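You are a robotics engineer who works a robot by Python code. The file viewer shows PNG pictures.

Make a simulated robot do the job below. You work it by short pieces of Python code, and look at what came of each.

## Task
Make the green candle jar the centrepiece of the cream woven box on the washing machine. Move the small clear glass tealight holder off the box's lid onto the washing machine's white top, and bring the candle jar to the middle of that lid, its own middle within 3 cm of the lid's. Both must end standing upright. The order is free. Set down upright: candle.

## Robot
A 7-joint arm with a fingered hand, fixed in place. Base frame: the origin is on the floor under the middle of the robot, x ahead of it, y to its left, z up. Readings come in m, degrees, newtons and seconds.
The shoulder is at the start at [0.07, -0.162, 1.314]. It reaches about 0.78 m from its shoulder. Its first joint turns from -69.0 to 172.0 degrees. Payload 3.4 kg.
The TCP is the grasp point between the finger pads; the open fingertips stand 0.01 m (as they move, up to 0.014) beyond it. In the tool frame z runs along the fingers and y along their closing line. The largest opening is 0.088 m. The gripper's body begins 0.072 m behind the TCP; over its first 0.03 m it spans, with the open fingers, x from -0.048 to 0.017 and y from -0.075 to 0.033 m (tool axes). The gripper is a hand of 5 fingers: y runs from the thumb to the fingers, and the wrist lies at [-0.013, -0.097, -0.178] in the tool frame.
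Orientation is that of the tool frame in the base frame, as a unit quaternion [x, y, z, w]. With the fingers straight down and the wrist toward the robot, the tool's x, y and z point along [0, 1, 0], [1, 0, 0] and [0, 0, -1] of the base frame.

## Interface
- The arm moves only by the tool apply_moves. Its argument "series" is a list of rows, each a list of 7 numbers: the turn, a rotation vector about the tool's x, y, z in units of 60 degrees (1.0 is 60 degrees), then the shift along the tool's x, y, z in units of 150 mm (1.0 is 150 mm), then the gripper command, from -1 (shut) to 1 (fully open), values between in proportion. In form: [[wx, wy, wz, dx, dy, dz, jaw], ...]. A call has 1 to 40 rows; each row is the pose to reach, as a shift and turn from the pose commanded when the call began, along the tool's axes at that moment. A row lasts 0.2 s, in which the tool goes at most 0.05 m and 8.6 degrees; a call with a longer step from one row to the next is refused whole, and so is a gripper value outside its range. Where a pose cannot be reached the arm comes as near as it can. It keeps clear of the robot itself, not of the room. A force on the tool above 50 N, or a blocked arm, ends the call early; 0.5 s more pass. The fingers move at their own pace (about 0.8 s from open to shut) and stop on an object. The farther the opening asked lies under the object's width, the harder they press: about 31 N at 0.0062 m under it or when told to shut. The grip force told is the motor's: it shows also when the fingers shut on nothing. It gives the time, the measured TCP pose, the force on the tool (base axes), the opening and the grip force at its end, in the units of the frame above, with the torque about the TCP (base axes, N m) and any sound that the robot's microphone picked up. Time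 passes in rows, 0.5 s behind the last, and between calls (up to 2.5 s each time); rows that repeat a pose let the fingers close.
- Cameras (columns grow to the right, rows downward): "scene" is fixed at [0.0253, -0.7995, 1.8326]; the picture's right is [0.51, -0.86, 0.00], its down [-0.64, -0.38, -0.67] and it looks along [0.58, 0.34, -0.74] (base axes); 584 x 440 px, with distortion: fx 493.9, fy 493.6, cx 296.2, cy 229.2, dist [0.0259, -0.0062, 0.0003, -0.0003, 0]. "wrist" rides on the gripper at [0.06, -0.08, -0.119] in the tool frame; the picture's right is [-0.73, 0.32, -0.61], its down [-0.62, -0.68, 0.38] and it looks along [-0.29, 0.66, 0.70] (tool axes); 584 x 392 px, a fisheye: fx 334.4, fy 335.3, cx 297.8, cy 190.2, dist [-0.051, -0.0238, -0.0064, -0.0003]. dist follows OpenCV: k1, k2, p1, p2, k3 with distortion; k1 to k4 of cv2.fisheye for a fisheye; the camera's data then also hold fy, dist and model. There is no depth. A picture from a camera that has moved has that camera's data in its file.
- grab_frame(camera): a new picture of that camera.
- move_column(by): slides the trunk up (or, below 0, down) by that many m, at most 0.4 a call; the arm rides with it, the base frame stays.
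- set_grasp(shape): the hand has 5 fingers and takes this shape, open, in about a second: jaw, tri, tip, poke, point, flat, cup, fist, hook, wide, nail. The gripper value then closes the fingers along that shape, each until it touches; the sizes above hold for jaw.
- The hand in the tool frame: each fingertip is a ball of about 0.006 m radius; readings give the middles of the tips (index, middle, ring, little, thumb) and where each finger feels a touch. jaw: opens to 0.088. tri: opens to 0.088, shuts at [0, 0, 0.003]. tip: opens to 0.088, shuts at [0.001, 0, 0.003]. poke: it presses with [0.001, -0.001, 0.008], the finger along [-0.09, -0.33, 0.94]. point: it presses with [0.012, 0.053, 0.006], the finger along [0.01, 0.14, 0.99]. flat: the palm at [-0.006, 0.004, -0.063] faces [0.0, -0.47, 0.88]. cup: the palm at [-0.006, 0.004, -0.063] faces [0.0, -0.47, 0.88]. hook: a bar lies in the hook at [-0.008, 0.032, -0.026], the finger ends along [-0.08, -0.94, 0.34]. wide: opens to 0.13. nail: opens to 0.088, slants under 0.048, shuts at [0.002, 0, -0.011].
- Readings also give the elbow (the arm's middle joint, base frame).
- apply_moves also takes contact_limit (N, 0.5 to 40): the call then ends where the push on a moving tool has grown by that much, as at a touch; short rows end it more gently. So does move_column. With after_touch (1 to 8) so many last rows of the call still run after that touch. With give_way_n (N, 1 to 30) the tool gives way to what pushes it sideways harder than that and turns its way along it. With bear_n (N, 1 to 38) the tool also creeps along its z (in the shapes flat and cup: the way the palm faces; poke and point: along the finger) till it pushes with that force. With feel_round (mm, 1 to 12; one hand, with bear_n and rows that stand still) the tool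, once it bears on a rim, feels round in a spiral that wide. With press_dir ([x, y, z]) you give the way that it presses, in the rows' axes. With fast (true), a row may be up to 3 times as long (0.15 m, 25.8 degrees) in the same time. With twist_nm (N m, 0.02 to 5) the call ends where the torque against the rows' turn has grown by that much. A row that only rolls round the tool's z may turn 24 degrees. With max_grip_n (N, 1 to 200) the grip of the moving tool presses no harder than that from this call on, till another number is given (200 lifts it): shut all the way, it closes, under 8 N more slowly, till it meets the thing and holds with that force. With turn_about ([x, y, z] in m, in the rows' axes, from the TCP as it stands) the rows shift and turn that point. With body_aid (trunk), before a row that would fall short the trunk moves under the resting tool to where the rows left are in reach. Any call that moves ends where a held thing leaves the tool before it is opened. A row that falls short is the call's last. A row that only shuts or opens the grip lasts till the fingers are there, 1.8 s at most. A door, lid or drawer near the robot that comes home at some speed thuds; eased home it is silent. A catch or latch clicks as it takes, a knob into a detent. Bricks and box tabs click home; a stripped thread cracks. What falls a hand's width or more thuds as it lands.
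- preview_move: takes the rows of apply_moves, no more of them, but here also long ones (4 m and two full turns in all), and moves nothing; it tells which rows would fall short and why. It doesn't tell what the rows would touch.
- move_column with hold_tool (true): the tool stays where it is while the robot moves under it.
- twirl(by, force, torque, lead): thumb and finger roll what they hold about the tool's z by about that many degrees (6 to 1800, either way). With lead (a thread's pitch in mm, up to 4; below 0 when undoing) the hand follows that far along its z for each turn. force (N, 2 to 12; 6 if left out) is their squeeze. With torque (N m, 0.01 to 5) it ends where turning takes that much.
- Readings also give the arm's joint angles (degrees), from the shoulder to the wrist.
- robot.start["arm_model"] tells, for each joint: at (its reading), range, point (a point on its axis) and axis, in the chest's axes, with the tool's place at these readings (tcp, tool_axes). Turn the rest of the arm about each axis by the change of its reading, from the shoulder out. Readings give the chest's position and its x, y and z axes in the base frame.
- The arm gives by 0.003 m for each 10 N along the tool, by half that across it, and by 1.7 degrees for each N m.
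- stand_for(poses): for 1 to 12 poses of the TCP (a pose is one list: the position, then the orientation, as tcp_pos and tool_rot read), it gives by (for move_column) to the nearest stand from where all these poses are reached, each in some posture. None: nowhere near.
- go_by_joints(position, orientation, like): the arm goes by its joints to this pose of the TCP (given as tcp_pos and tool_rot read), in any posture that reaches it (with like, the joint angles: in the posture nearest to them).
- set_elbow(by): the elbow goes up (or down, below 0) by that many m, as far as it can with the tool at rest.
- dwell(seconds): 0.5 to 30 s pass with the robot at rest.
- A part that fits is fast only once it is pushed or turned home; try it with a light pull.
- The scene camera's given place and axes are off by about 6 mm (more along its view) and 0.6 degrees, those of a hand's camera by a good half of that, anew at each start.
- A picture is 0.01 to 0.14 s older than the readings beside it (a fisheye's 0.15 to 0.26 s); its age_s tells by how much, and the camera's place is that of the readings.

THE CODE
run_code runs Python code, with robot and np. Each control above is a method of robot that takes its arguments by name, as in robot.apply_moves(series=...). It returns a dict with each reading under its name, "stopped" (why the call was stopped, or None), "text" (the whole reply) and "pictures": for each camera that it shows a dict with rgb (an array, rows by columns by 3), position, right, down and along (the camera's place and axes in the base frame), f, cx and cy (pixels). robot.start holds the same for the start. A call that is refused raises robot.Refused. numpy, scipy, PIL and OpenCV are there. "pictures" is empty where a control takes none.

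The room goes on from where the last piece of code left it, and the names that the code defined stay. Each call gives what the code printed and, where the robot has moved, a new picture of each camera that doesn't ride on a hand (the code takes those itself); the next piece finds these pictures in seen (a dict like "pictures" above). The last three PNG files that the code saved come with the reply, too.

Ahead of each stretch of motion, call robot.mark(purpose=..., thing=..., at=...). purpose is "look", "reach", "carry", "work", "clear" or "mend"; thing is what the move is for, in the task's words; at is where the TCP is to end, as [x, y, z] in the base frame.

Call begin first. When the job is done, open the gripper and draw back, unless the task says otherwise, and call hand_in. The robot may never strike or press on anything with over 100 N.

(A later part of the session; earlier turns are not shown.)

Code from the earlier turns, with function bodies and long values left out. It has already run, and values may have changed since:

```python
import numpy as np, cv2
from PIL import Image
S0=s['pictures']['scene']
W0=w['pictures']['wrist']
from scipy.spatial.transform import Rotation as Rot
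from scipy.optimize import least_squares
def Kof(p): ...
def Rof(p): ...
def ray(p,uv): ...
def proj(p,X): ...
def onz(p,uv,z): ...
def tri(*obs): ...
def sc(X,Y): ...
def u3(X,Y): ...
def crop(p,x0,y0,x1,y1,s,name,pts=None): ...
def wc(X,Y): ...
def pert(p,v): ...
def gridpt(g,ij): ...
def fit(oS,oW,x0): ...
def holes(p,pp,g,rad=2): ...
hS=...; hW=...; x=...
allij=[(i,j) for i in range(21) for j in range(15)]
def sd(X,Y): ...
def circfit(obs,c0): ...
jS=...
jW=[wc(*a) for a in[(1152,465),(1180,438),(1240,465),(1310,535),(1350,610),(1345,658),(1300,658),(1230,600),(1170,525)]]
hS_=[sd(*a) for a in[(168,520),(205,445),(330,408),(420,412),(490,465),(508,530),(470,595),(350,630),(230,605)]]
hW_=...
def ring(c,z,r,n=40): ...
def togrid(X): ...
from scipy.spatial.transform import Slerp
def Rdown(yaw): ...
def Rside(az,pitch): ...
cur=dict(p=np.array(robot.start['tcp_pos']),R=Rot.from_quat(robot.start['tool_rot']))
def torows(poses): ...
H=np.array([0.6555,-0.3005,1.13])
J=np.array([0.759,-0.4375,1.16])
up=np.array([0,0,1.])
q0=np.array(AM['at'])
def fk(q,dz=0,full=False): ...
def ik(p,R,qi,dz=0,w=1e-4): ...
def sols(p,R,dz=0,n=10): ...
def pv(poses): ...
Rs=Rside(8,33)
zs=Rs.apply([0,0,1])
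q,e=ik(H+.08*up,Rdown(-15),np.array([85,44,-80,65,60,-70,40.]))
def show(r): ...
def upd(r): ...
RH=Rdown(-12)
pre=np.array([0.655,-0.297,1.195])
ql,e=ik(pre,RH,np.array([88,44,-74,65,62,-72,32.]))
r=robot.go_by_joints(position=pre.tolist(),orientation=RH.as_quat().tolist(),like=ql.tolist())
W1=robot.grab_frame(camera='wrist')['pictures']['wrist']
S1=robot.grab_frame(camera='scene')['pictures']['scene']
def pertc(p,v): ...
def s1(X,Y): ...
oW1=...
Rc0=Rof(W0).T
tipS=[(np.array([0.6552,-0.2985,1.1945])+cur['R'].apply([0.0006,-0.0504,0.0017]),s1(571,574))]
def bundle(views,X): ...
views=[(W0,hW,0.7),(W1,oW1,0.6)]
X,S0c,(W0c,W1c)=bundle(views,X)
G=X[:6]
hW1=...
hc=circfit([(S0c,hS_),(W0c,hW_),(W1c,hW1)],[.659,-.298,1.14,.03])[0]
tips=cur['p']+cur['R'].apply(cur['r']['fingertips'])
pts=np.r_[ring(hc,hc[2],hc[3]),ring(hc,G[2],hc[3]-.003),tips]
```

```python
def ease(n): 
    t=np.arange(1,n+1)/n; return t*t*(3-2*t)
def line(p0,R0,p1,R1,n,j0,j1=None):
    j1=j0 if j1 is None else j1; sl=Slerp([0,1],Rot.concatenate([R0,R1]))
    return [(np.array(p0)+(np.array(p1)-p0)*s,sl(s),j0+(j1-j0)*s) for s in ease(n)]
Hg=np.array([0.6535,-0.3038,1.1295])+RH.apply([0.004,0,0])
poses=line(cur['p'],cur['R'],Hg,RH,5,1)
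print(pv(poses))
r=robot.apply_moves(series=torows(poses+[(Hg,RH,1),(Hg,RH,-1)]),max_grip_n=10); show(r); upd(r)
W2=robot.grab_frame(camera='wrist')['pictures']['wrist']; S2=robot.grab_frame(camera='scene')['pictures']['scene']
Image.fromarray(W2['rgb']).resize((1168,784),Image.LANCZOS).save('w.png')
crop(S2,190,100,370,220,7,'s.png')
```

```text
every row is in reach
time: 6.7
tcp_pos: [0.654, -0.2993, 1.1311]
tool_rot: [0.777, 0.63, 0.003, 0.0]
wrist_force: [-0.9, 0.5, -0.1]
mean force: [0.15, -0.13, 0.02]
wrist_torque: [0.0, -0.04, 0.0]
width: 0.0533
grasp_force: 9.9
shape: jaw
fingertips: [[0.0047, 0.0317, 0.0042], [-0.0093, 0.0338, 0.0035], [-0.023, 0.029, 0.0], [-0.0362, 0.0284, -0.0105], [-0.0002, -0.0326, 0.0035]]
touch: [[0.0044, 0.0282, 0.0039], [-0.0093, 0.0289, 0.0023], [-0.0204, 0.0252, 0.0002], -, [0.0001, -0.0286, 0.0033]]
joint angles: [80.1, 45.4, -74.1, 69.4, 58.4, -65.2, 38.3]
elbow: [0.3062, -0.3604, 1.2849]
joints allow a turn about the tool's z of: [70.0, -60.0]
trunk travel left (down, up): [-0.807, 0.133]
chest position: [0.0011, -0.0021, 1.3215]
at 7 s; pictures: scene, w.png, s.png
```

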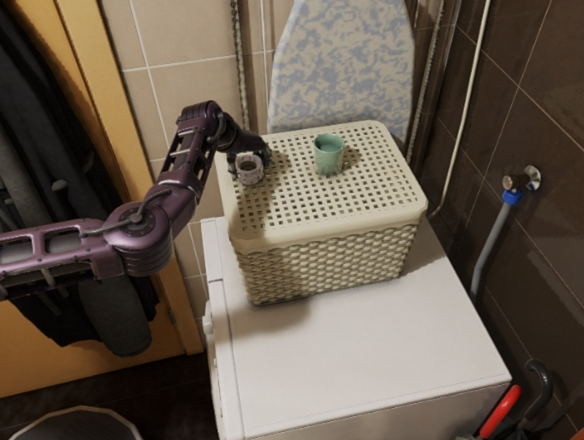

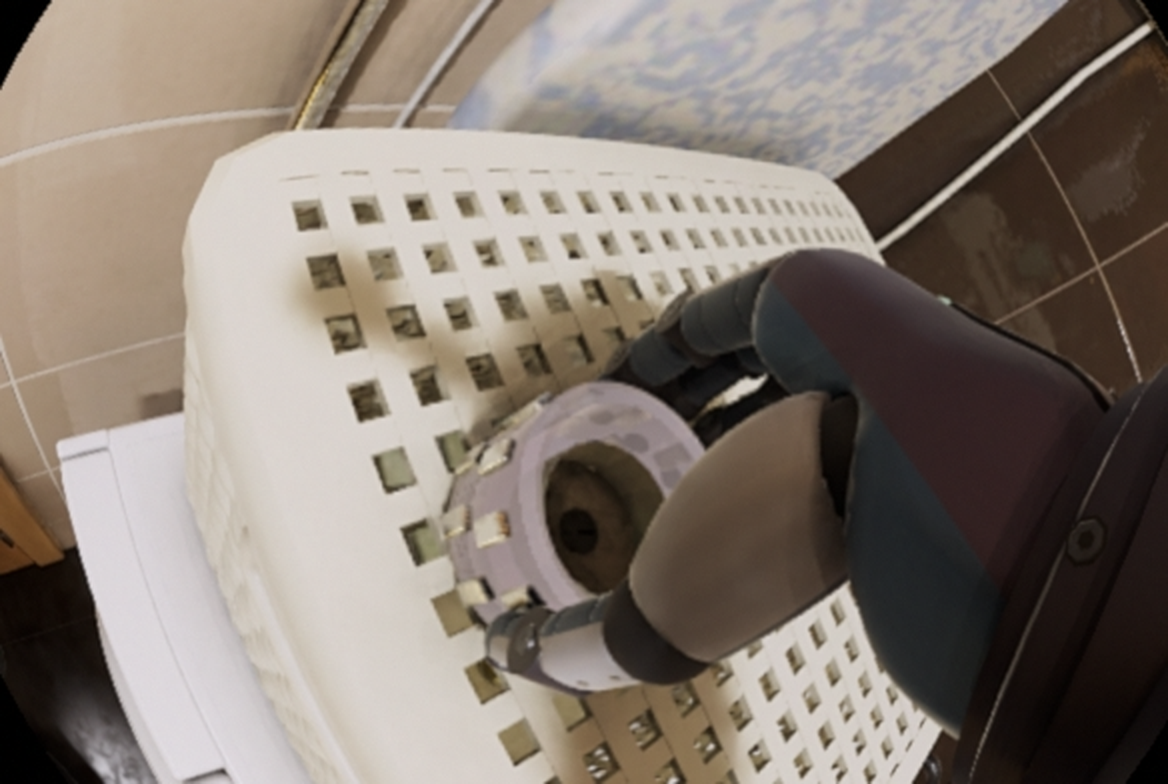

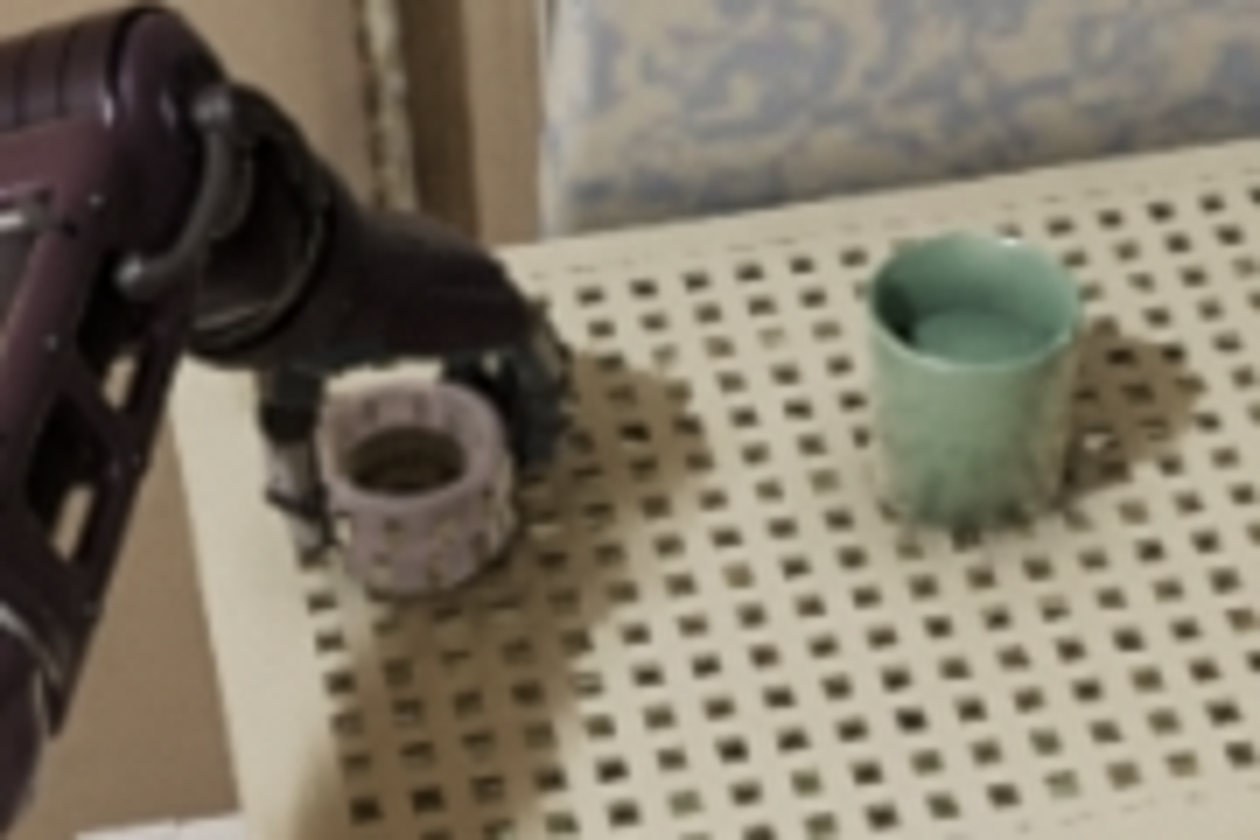

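```python
for n,a,b in [('wm far corner',sc(66,718),u3(451,238)),('drawer',sc(196,1078),u3(511,493)),('drawer2',sc(152,708),u3(499,246)),('wm near',u3(735,1312),u3(625,1095))]:
    print(n,*tri((S0c,a),(W0c,b)))
print(tri((S0c,sc(152,708)),(W1c,u3(163,688))),tri((S0c,sc(196,1078)),(W1c,u3(318,1130))))
def fromgrid(u,v,z): return np.r_[gridpt(np.r_[G[:4],1,1],(u,v))[0][:2],z]
from scipy.interpolate import BSpline
def bez(ctrl,R0,R1,n,j0,j1=None,rs=(0,1),js=(0,1),acc=0.25):
    j1=j0 if j1 is None else j1
    ctrl=np.array(ctrl,float); k=min(2,len(ctrl)-1); m=len(ctrl)
    kn=np.r_[np.zeros(k),np.linspace(0,1,m-k+1),np.ones(k)]
    D=BSpline(kn,ctrl,k)(np.linspace(0,1,600)); L=np.r_[0,np.cumsum(np.linalg.norm(np.diff(D,axis=0),axis=1))]
    tt=np.linspace(0,1,400); v=np.minimum(1,np.minimum(tt,1-tt)/acc); v=np.sin(v*np.pi/2); s=np.cumsum(v); s/=s[-1]
    S=np.interp(np.arange(1,n+1)/n,tt,s); sl=Slerp([0,1],Rot.concatenate([R0,R1])); out=[]
    def sub(a,ab):
        t=np.clip((a-ab[0])/(ab[1]-ab[0]),0,1); return 0.5*t+0.5*t*t*(3-2*t)
    for a in S:
        out.append((np.array([np.interp(a*L[-1],L,D[:,i]) for i in range(3)]),sl(sub(a,rs)),j0+(j1-j0)*sub(a,js)))
    return out
def steps(poses):
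    ps=[cur['p']]+[a[0] for a in poses]; Rs_=[cur['R']]+[a[1] for a in poses]
    return max(np.linalg.norm(np.diff(ps,axis=0),axis=1)).round(4), round(max(np.degrees((a.inv()*b).magnitude()) for a,b in zip(Rs_[:-1],Rs_[1:])),1)
P=fromgrid(0.07,-0.18,0.887); RP=Rdown(-38); print(P)
c0=cur['p']
carry=bez([c0,c0+[0,0,0.055],fromgrid(0.05,-0.02,1.19),np.r_[P[:2],1.19],np.r_[P[:2],1.0],P],cur['R'],RP,20,-1,rs=(0.08,0.8))
print(steps(carry))
for p,R,j in carry: print(p.round(3),togrid(p).round(3))
print(pv(carry))
J=np.array([0.7576,-0.44,1.162]);C=fromgrid(0.175,0.126,1.162); print(C)
for az,pi in [(5,30),(8,33),(10,38),(0,33)]:
    Rs=Rside(az,pi); zs=Rs.apply([0,0,1])
    nxt=bez([P,np.r_[P[:2],1.05],np.r_[P[:2]+[.03,.02],1.24],J-.16*zs,J-.08*zs],RP,Rs,20,1,rs=(0.15,1))
    print(az,pi,pv(carry[1::2]+nxt+[(J,Rs,1),(J+.015*up,Rs,1),(C,Rs,1)]))
```

```text
wm far corner [ 0.6686 -0.1111  0.85  ] [array([0. , 0.4]), array([ 0.2, -0.5])]
drawer [ 0.5372 -0.2792  0.851 ] [array([ 0. , -0.1]), array([-0.1,  0.2])]
drawer2 [ 0.6917 -0.1422  0.8522] [array([0. , 0.3]), array([ 0.1, -0.3])]
wm near [ 0.2587 -0.5357  0.8443] [array([ 0.3, -0.3]), array([-0.2,  0.3])]
(array([ 0.6931, -0.1403,  0.8509]), [array([-0.2,  0. ]), array([ 0.3, -0.1])]) (array([ 0.5365, -0.2785,  0.8505]), [array([-0.3,  0.1]), array([ 0.5, -0.2])])
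[ 0.43805196 -0.55668719  0.887     ]
(np.float64(0.0389), np.float64(2.8))
[ 0.654 -0.3    1.137] [0.03  0.153]
[ 0.651 -0.303  1.155] [0.031 0.149]
[ 0.639 -0.318  1.174] [0.033 0.13 ]
[ 0.617 -0.342  1.185] [0.036 0.097]
[ 0.593 -0.372  1.188] [0.041 0.06 ]
[ 0.568 -0.401  1.189] [0.045 0.021]
[ 0.543 -0.431  1.19 ] [ 0.05  -0.018]
[ 0.518 -0.461  1.19 ] [ 0.055 -0.056]
[ 0.493 -0.491  1.19 ] [ 0.059 -0.095]
[ 0.468 -0.52   1.185] [ 0.064 -0.133]
[ 0.449 -0.544  1.162] [ 0.068 -0.163]
[ 0.44  -0.555  1.126] [ 0.07  -0.177]
[ 0.438 -0.557  1.087] [ 0.07 -0.18]
[ 0.438 -0.557  1.049] [ 0.07 -0.18]
[ 0.438 -0.557  1.01 ] [ 0.07 -0.18]
[ 0.438 -0.557  0.972] [ 0.07 -0.18]
[ 0.438 -0.557  0.937] [ 0.07 -0.18]
[ 0.438 -0.557  0.91 ] [ 0.07 -0.18]
[ 0.438 -0.557  0.893] [ 0.07 -0.18]
[ 0.438 -0.557  0.887] [ 0.07 -0.18]
every row is in reach
[ 0.73309462 -0.42398139  1.162     ]
5 30 every row is in reach
8 33 every row is in reach
10 38 every row is in reach
0 33 every row is in reach
at 7 s; pictures: scene
```

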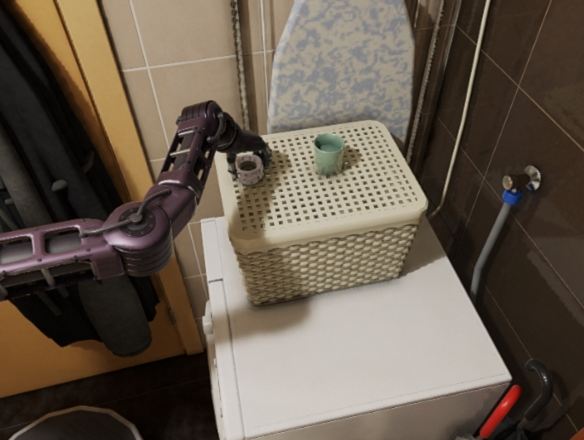

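```python
P[2]=0.883
carry=bez([c0,c0+[0,0,0.055],fromgrid(0.05,-0.02,1.19),np.r_[P[:2],1.19],np.r_[P[:2],1.0],P],cur['R'],RP,20,-1,rs=(0.08,0.8))
robot.mark(purpose='carry',thing='glass tealight holder',at=[float(P[0]),float(P[1]),0.872])
r=robot.apply_moves(series=torows(carry)); show(r); upd(r)
W3=robot.grab_frame(camera='wrist')['pictures']['wrist']; S3=robot.grab_frame(camera='scene')['pictures']['scene']
Image.fromarray(W3['rgb']).resize((1168,784),Image.LANCZOS).save('w.png')
crop(S3,190,260,400,420,6,'s.png')
```

```text
time: 11.3
tcp_pos: [0.4376, -0.5557, 0.884]
tool_rot: [0.899, 0.437, -0.001, 0.0]
wrist_force: [0.9, -0.4, -0.3]
wrist_torque: [0.03, 0.01, 0.01]
width: 0.0499
grasp_force: 10.3
shape: jaw
fingertips: [[0.0044, 0.0298, 0.003], [-0.0093, 0.0334, 0.0028], [-0.0224, 0.0299, -0.0006], [-0.0365, 0.0277, -0.0095], [-0.0002, -0.0327, 0.0016]]
touch: [[0.0044, 0.0264, 0.0026], [-0.0092, 0.0302, 0.0032], [-0.0213, 0.0273, -0.0004], -, [-0.0011, -0.0279, 0.0019]]
joint angles: [47.3, 70.9, -89.6, 64.2, 45.5, -22.4, 72.1]
elbow: [0.1653, -0.4441, 1.2374]
joints allow a turn about the tool's z of: [80.0, -10.0]
trunk travel left (down, up): [-0.807, 0.133]
chest position: [0.0001, -0.004, 1.3228]
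at 11 s; pictures: scene, w.png, s.png
```

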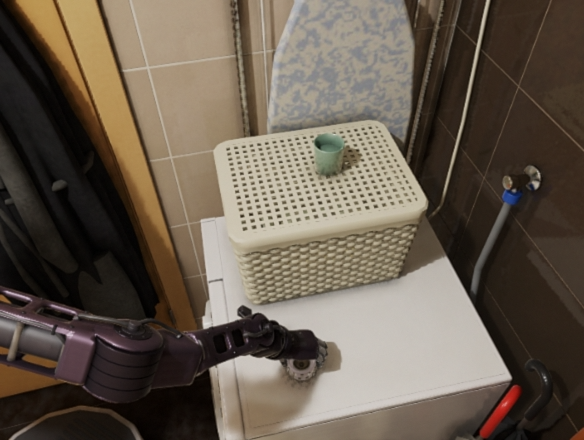

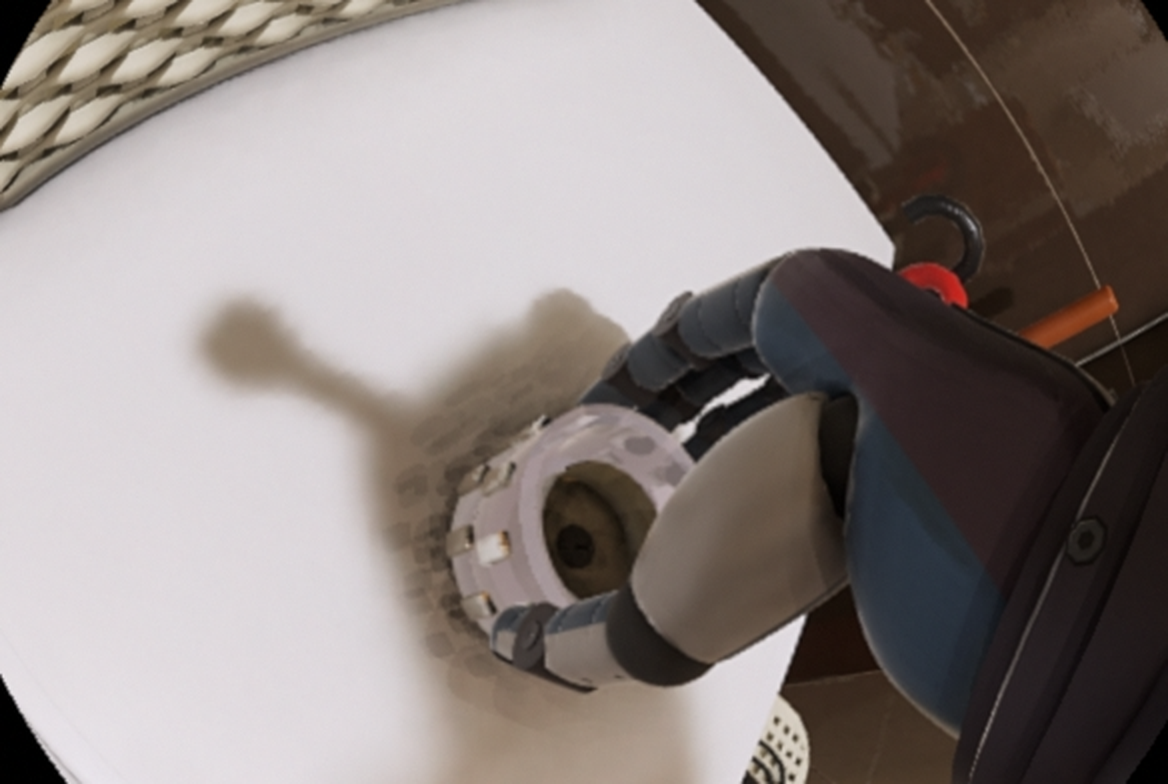

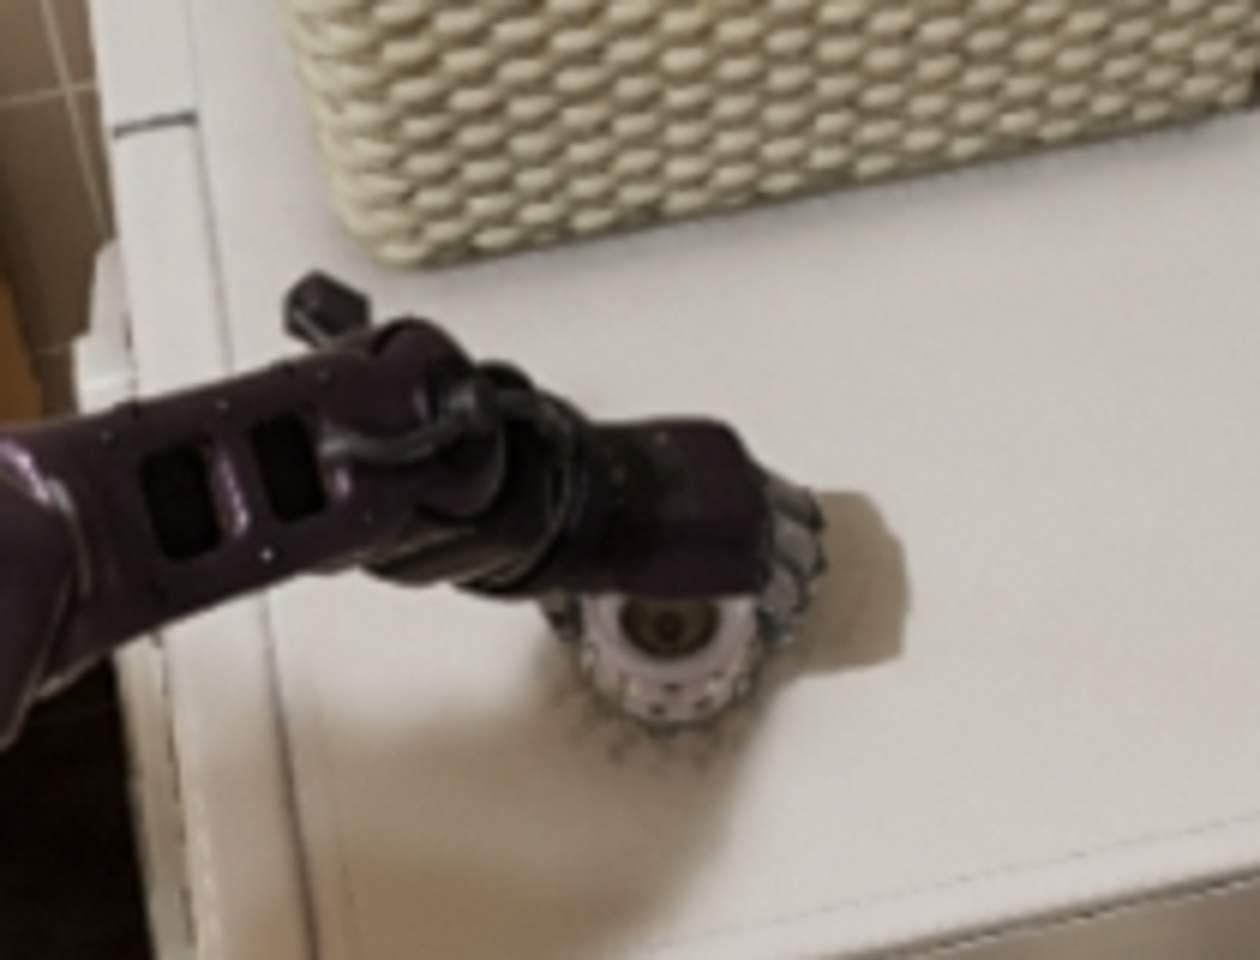

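```python
p=cur['p'].copy()
poses=[(p-up*d,RP,-1) for d in np.arange(1,7)*0.003]
r=robot.apply_moves(series=torows(poses),contact_limit=3); show(r); upd(r)
W4=robot.grab_frame(camera='wrist')['pictures']['wrist']; S4=robot.grab_frame(camera='scene')['pictures']['scene']
ims=[np.array(Image.fromarray(a['rgb'][160:360,200:380]).resize((540,600),Image.BICUBIC)) for a in (W2,W3,W4)]
Image.fromarray(np.hstack(ims)).save('w.png')
crop(S4,250,310,360,400,10,'s.png')
```

```text
time: 12.6
tcp_pos: [0.4383, -0.5568, 0.8783]
tool_rot: [0.899, 0.437, -0.001, 0.0]
wrist_force: [0.0, 0.2, -1.2]
wrist_torque: [0.0, -0.01, 0.04]
width: 0.0503
grasp_force: 10.1
shape: jaw
fingertips: [[0.0044, 0.0298, 0.003], [-0.0093, 0.0334, 0.0028], [-0.0218, 0.0319, -0.0002], [-0.0365, 0.0277, -0.0095], [-0.0002, -0.0327, 0.0016]]
touch: [[0.0042, 0.0263, 0.0032], [-0.0085, 0.0282, 0.0022], [-0.0214, 0.0267, -0.0002], -, [-0.0006, -0.0291, 0.0022]]
joint angles: [50.1, 70.5, -94.3, 63.5, 45.1, -21.1, 74.4]
elbow: [0.1677, -0.4437, 1.2322]
joints allow a turn about the tool's z of: [80.0, -10.0]
trunk travel left (down, up): [-0.809, 0.131]
chest position: [0.0004, -0.0035, 1.3195]
stopped in row 4: the force on the tool changed by as much as was asked; the commanded pose now lies on the row's line, as far along as the tool got
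at 13 s; pictures: scene, w.png, s.png
```

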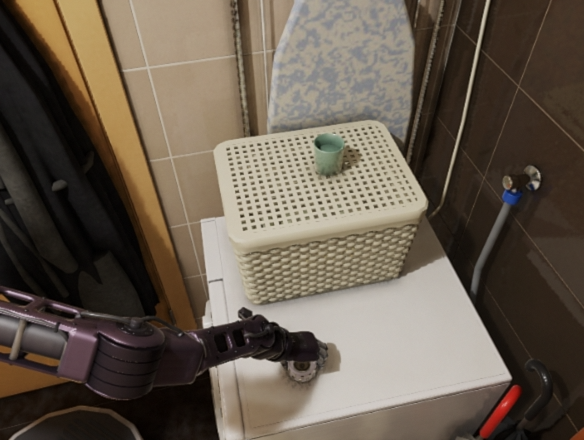

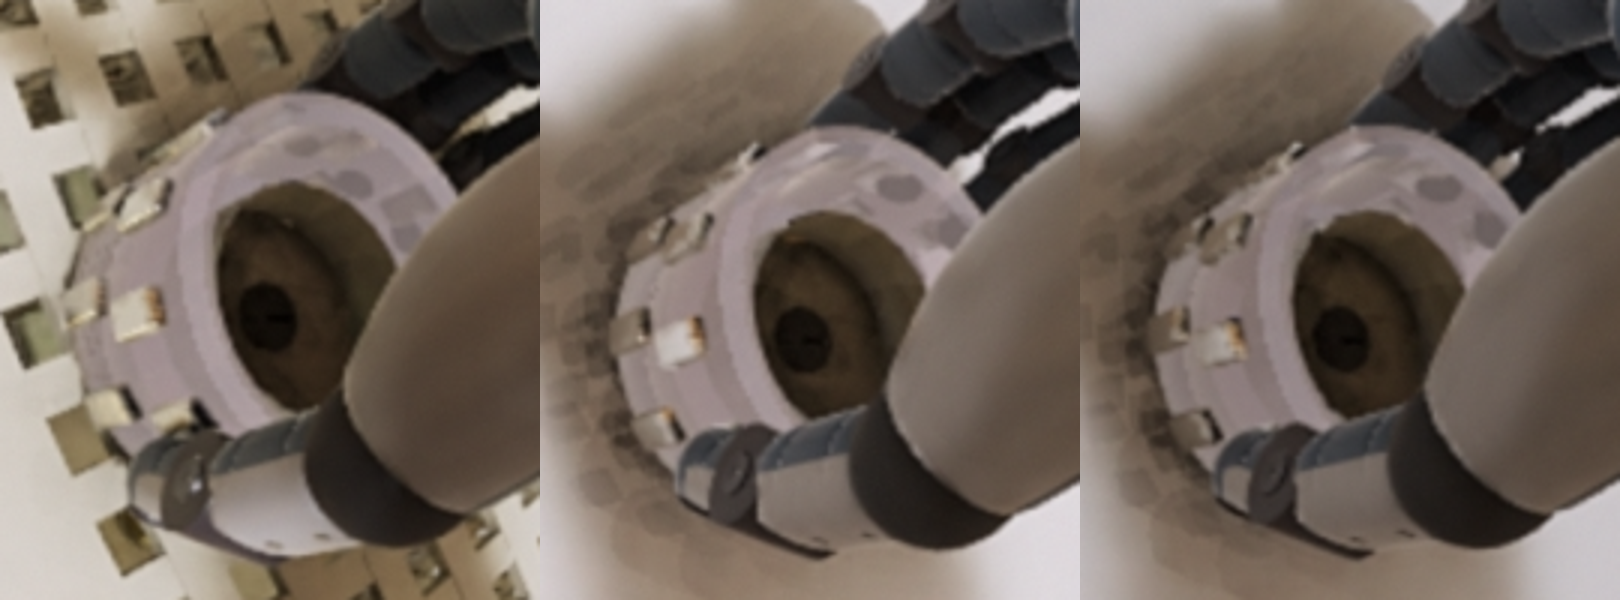

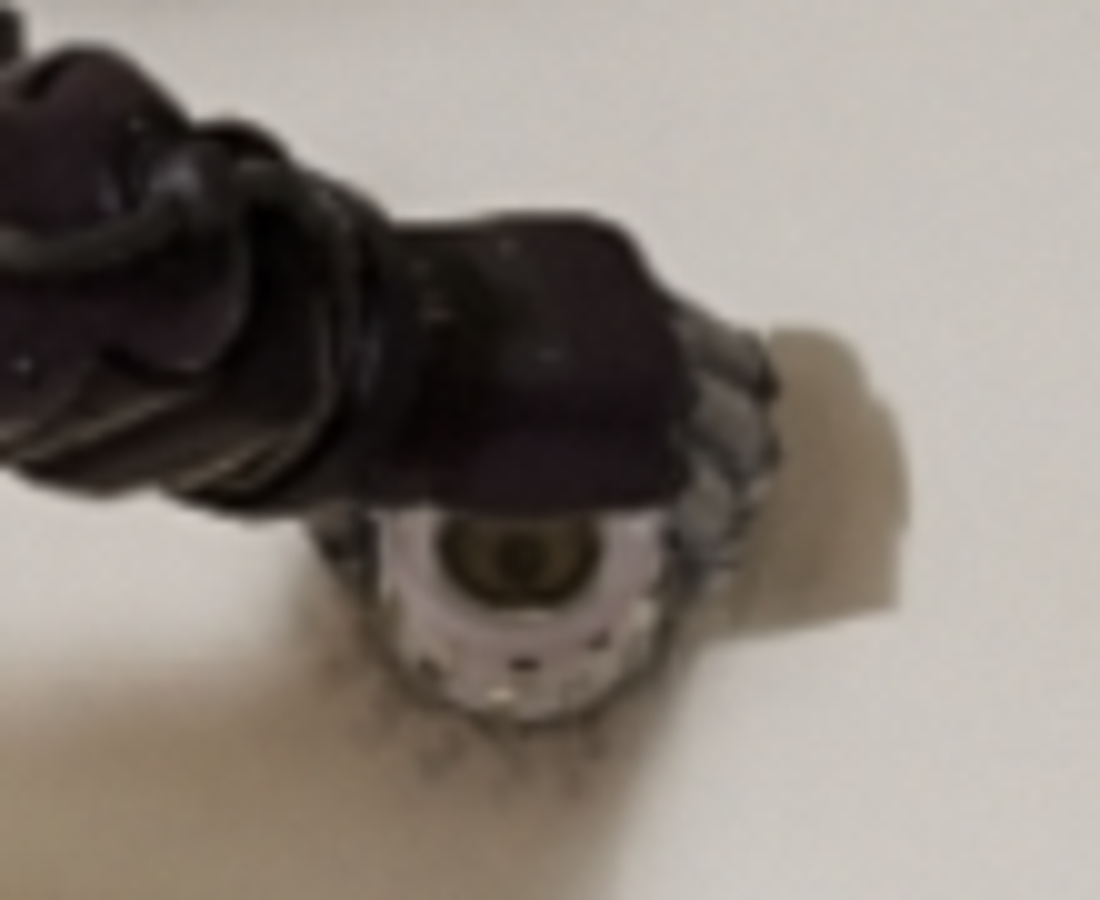

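```python
def Wc(p): return pertc(p,X[12:18])
def pw(Xx,Y,k): return np.array([200+(Xx-540*k+.5)/3-.5,160+(Y+.5)/3-.5])
print('wick4',tri((S0c,np.array([250+520/10-.45,310+555/10-.45])),(Wc(W4),pw(1340,340,2))))
for nm,Wp,k in(('W2',W2,0),('W4',W4,2)):
    p=Wc(Wp)
    if k==0: rim=[pw(*a,0) for a in[(178,290),(182,220),(215,140),(260,103),(310,90),(370,105),(420,145),(455,190),(200,370),(230,420)]]; wick=pw(268,316,0)
    else: rim=[pw(*a,2) for a in[(1256,310),(1262,235),(1295,170),(1340,135),(1385,125),(1440,140),(1490,175),(1520,212),(1275,380),(1300,418)]]; wick=pw(1340,340,2)
    d=ray(p,np.array(rim)); 
    def f(v):
        n=np.array([v[3],v[4],1.]); n/=np.linalg.norm(n); c=v[:3]
        t=((c-p['position'])@n)/(d@n); Q=p['position']+d*t[:,None]
        return np.r_[(np.linalg.norm(Q-c,axis=1)-0.0300)/0.0004,(proj(p,c-0.0198*n)-wick)/0.7]
    c_=np.array([0.6535,-0.3038,1.146]) if k==0 else np.array([0.436,-0.56,0.888])
    rr=least_squares(f,np.r_[c_,0,0]); print(nm,rr.x[:3].round(4),np.degrees(rr.x[3:]).round(1),np.abs(rr.fun).max().round(1))
```

```text
wick4 (array([ 0.4304, -0.5624,  0.8694]), [array([-0.4,  0.5]), array([ 0.6, -2.5])])
W2 [ 0.6519 -0.3029  1.1463] [-1.9 -2.9] 0.9
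W4 [ 0.4289 -0.5632  0.8896] [-0.9 -2.1] 2.5
at 13 s; pictures: none, as the robot has not moved
```

```python
jc=np.array([0.7576,-0.44]); 
pts=np.r_[ring(jc,1.1808,0.032),ring(jc,G[2],0.026)]
crop(S0,300,120,360,190,18,'a.png',proj(S0c,pts))
crop(W0,330,45,400,110,18,'b.png',proj(W0c,pts))
# hand points in tool frame
hp=np.array([[x_,y_,z_] for x_ in(-0.048,0.02) for y_ in(-0.075,0.062) for z_ in(-0.109,-0.05)]+[[x_,y_,0.009] for x_ in(-0.04,0.012) for y_ in(-0.057,0.057)]+[[0.08,-0.1,-0.12],[0.08,-0.06,-0.10]]+[[-0.013+a,-0.097+b,-0.178] for a in(-.05,.05) for b in(-.05,.05)])
def boxdist(Q):
    g=togrid(Q); d=np.stack([np.maximum(np.maximum(-0.04-g[:,0],g[:,0]-0.39),0),np.maximum(np.maximum(-0.045-g[:,1],g[:,1]-0.295),0),np.maximum(Q[:,2]-1.113,0)],1); return np.linalg.norm(d,axis=1).min()
Rs=Rside(5,30); zs=Rs.apply([0,0,1]); J=np.array([0.7576+.003,-0.44,1.160])
p=cur['p']-up*0.002
print(np.degrees((RP.inv()*Rs).magnitude()))
go=bez([p,np.r_[p[:2],1.0],np.r_[p[:2],1.16],[0.50,-0.505,1.255],J-.15*zs,J-.075*zs],RP,Rs,22,1,rs=(0.14,0.97),acc=0.2)
print(steps(go))
for a,R,j in go: print(a.round(3),togrid(a).round(3),round(boxdist(a+R.apply(hp)),3))
print(pv(go+[(J,Rs,1),(J+.015*up,Rs,1),(C,Rs,1)]))
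```

```text
74.8409875461504
(np.float64(0.0322), np.float64(6.0))
[ 0.438 -0.557  0.882] [ 0.07 -0.18] 0.065
[ 0.438 -0.557  0.899] [ 0.07 -0.18] 0.065
[ 0.438 -0.557  0.924] [ 0.07 -0.18] 0.065
[ 0.438 -0.557  0.955] [ 0.07 -0.18] 0.065
[ 0.438 -0.557  0.987] [ 0.07 -0.18] 0.067
[ 0.438 -0.557  1.019] [ 0.07 -0.18] 0.07
[ 0.438 -0.557  1.051] [ 0.07 -0.18] 0.085
[ 0.438 -0.557  1.084] [ 0.07 -0.18] 0.111
[ 0.44  -0.555  1.116] [ 0.07  -0.178] 0.116
[ 0.445 -0.551  1.147] [ 0.071 -0.171] 0.108
[ 0.454 -0.544  1.177] [ 0.071 -0.16 ] 0.105
[ 0.467 -0.533  1.204] [ 0.072 -0.142] 0.108
[ 0.486 -0.519  1.227] [ 0.075 -0.119] 0.114
[ 0.51  -0.504  1.241] [ 0.081 -0.091] 0.103
[ 0.539 -0.49   1.247] [ 0.09  -0.061] 0.095
[ 0.568 -0.477  1.245] [ 0.101 -0.031] 0.092
[ 0.598 -0.466  1.238] [ 0.113 -0.002] 0.085
[ 0.627 -0.458  1.229] [0.127 0.026] 0.077
[ 0.655 -0.451  1.218] [0.142 0.05 ] 0.066
[ 0.677 -0.448  1.208] [0.154 0.069] 0.056
[ 0.691 -0.446  1.2  ] [0.163 0.08 ] 0.048
[ 0.696 -0.446  1.198] [0.165 0.084] 0.045
every row is in reach
at 13 s; pictures: scene, a.png, b.png
```

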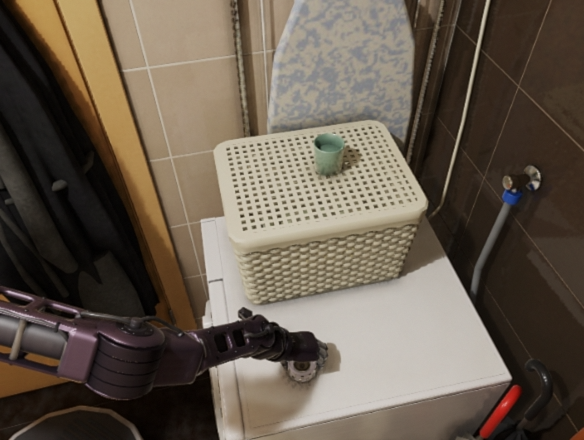

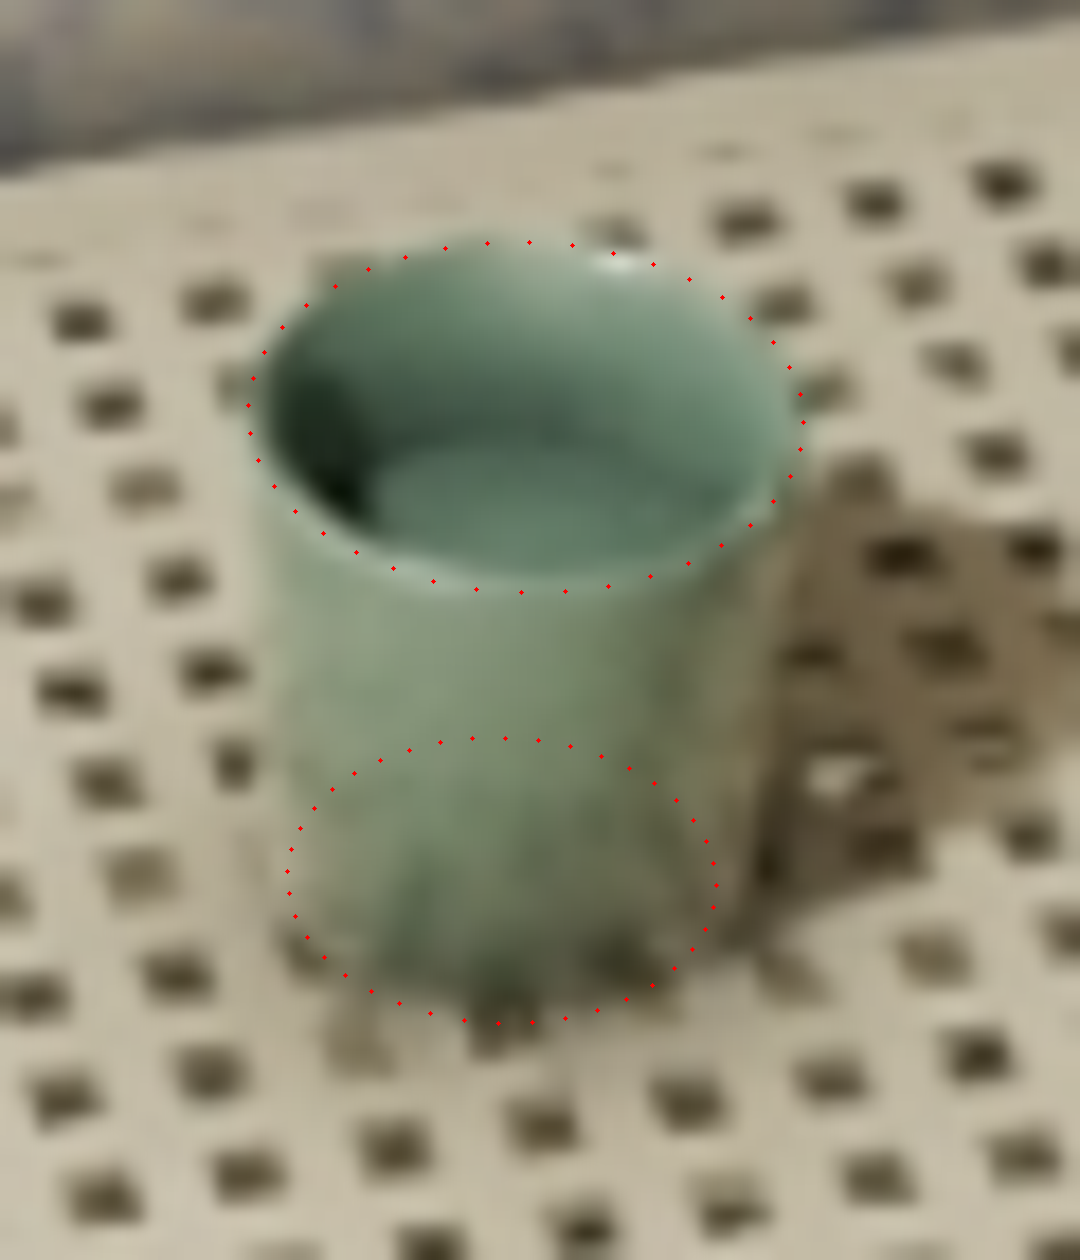

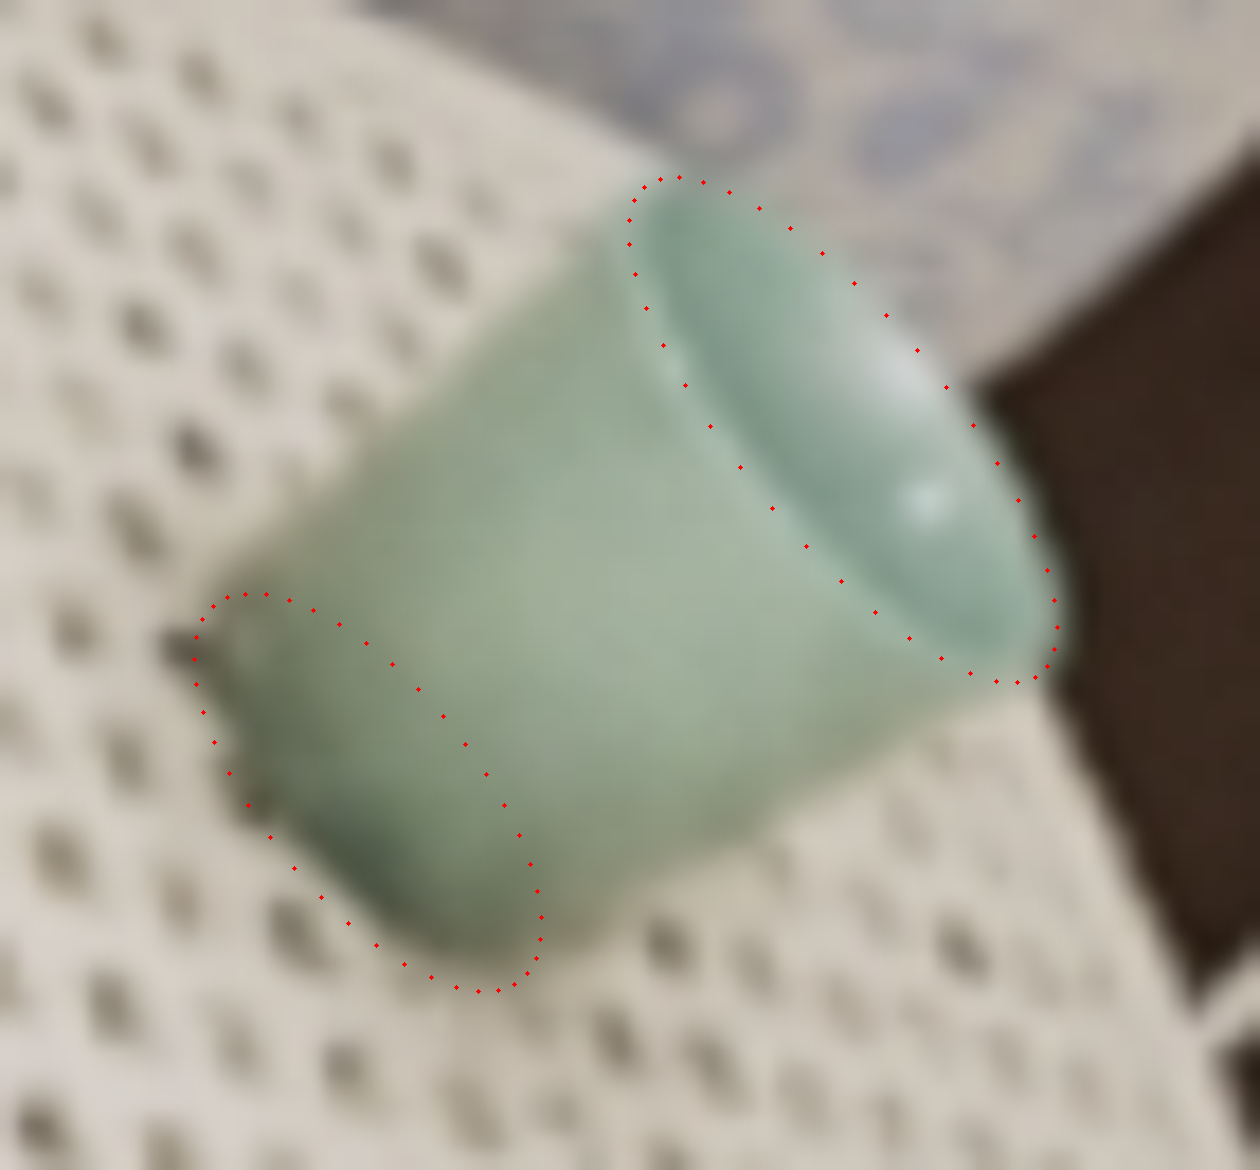

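```python
p=cur['p']-up*0.0015
top=p+up*0.055
robot.mark(purpose='clear',thing='glass tealight holder',at=top.tolist())
r=robot.apply_moves(series=torows([(p,RP,-1),(p,RP,1)]+line(p,RP,top,RP,3,1))); show(r); upd(r)
W5=robot.grab_frame(camera='wrist')['pictures']['wrist']
Image.fromarray(W5['rgb']).resize((1168,784),Image.LANCZOS).save('w5.png')
if r['stopped'] is None and r['width']>0.085 and 'touch' not in r:
    p=cur['p']
    go=bez([p,np.r_[p[:2],1.03],np.r_[p[:2],1.16],[0.50,-0.505,1.245],J-.15*zs,J-.075*zs],cur['R'],Rs,17,1,rs=(0.03,0.97),acc=0.2)
    print(steps(go),min(boxdist(a+R.apply(hp)) for a,R,j in go)); t=pv(go+[(J,Rs,1),(C,Rs,1)]); print(t)
    if t.startswith('every'):
        robot.mark(purpose='reach',thing='green candle jar',at=J.tolist())
        r=robot.apply_moves(series=torows(go)); show(r); upd(r)
        W6=robot.grab_frame(camera='wrist')['pictures']['wrist']; S6=robot.grab_frame(camera='scene')['pictures']['scene']
        crop(W6,0,0,584,392,3,'w6.png',proj(Wc(W6),np.r_[ring(jc,1.1808,0.032),ring(jc,G[2],0.026),gridpt(G,allij)]))
        crop(S6,190,80,400,400,4,'s6.png')
```

```text
time: 18.8
tcp_pos: [0.4364, -0.5563, 0.9313]
tool_rot: [0.899, 0.437, -0.001, 0.0]
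wrist_force: [0.0, -0.3, -0.6]
wrist_torque: [0.03, -0.03, -0.02]
width: 0.0829
grasp_force: 0.2
shape: jaw
fingertips: [[0.0045, 0.049, 0.0026], [-0.0096, 0.0494, 0.0034], [-0.0226, 0.0506, 0.0004], [-0.0364, 0.0479, -0.016], [-0.001, -0.0508, 0.0007]]
joint angles: [55.5, 78.0, -92.5, 74.1, 49.1, -28.3, 68.2]
elbow: [0.1471, -0.4573, 1.2682]
joints allow a turn about the tool's z of: [90.0, -10.0]
trunk travel left (down, up): [-0.809, 0.131]
chest position: [0.0004, -0.0034, 1.3196]
at 19 s; pictures: scene, w5.png
```

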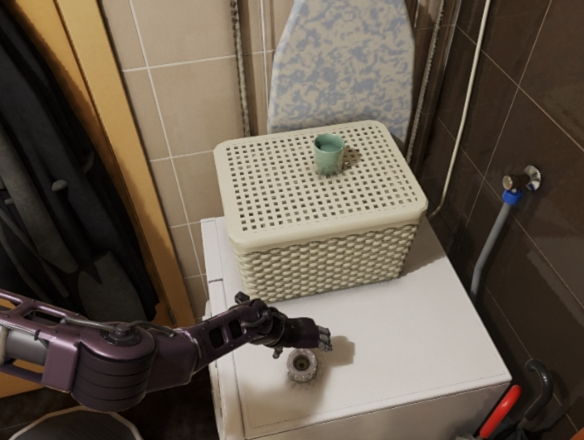

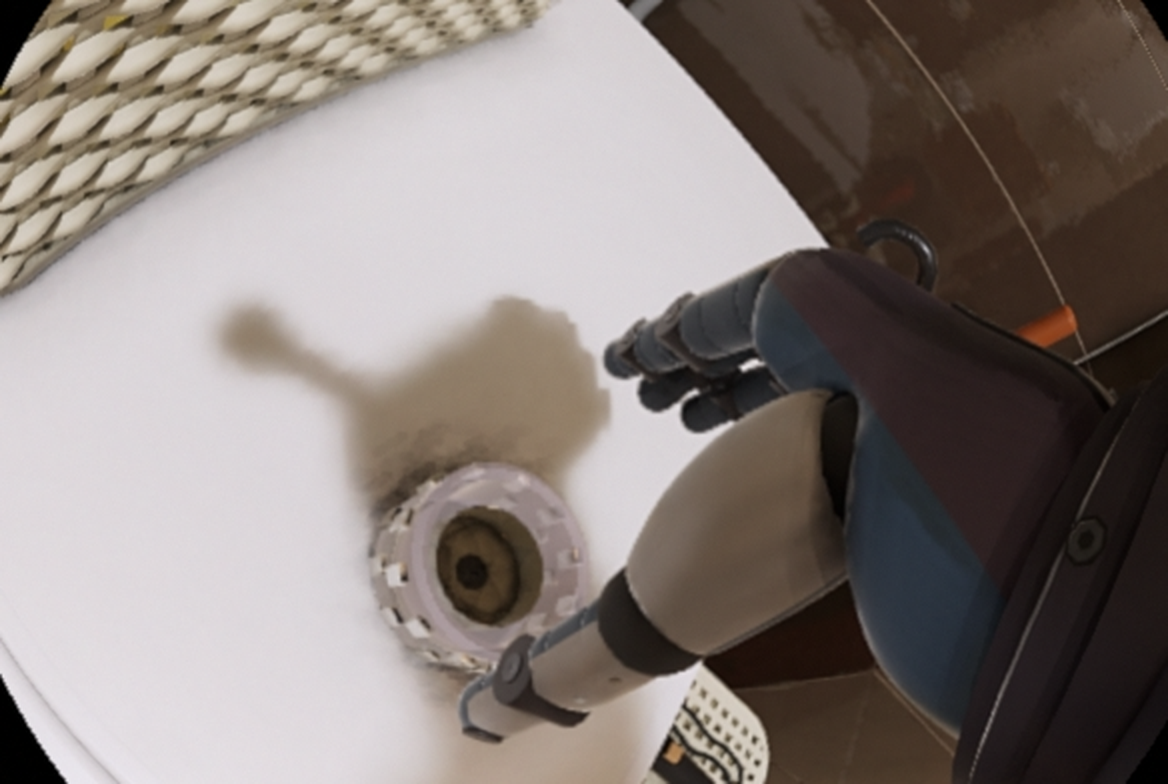

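```python
p=cur['p']
go=bez([p,np.r_[p[:2],1.03],np.r_[p[:2],1.16],[0.50,-0.505,1.245],J-.15*zs,J-.075*zs],cur['R'],Rs,17,1,rs=(0.03,0.97),acc=0.2)
print(steps(go),min(boxdist(a+R.apply(hp)) for a,R,j in go)); t=pv(go+[(J,Rs,1),(C,Rs,1)]); print(t)
if t.startswith('every'):
    robot.mark(purpose='reach',thing='green candle jar',at=J.tolist())
    r=robot.apply_moves(series=torows(go)); show(r); upd(r)
    W6=robot.grab_frame(camera='wrist')['pictures']['wrist']; S6=robot.grab_frame(camera='scene')['pictures']['scene']
    crop(W6,0,0,584,392,3,'w6.png',proj(Wc(W6),np.r_[ring(jc,1.1808,0.032),ring(jc,G[2],0.026),gridpt(G,allij)]))
    crop(S6,190,80,400,400,4,'s6.png')
```

```text
(np.float64(0.0376), np.float64(6.8)) 0.04535898384862236
every row is in reach
time: 22.6
tcp_pos: [0.6963, -0.4417, 1.1993]
tool_rot: [0.864, 0.039, 0.501, -0.025]
wrist_force: [0.0, -1.1, 0.3]
wrist_torque: [0.02, -0.03, -0.01]
width: 0.0829
grasp_force: 0.1
shape: jaw
fingertips: [[0.0045, 0.049, 0.0026], [-0.0096, 0.0494, 0.0034], [-0.0226, 0.0506, 0.0004], [-0.0364, 0.0479, -0.016], [-0.001, -0.0508, 0.0007]]
joint angles: [70.2, 53.9, -65.7, 71.1, 18.1, -55.6, 138.8]
elbow: [0.2631, -0.3939, 1.2702]
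joints allow a turn about the tool's z of: [70.0, -60.0]
trunk travel left (down, up): [-0.809, 0.131]
chest position: [0.002, -0.0028, 1.3247]
at 23 s; pictures: scene, w6.png, s6.png
```

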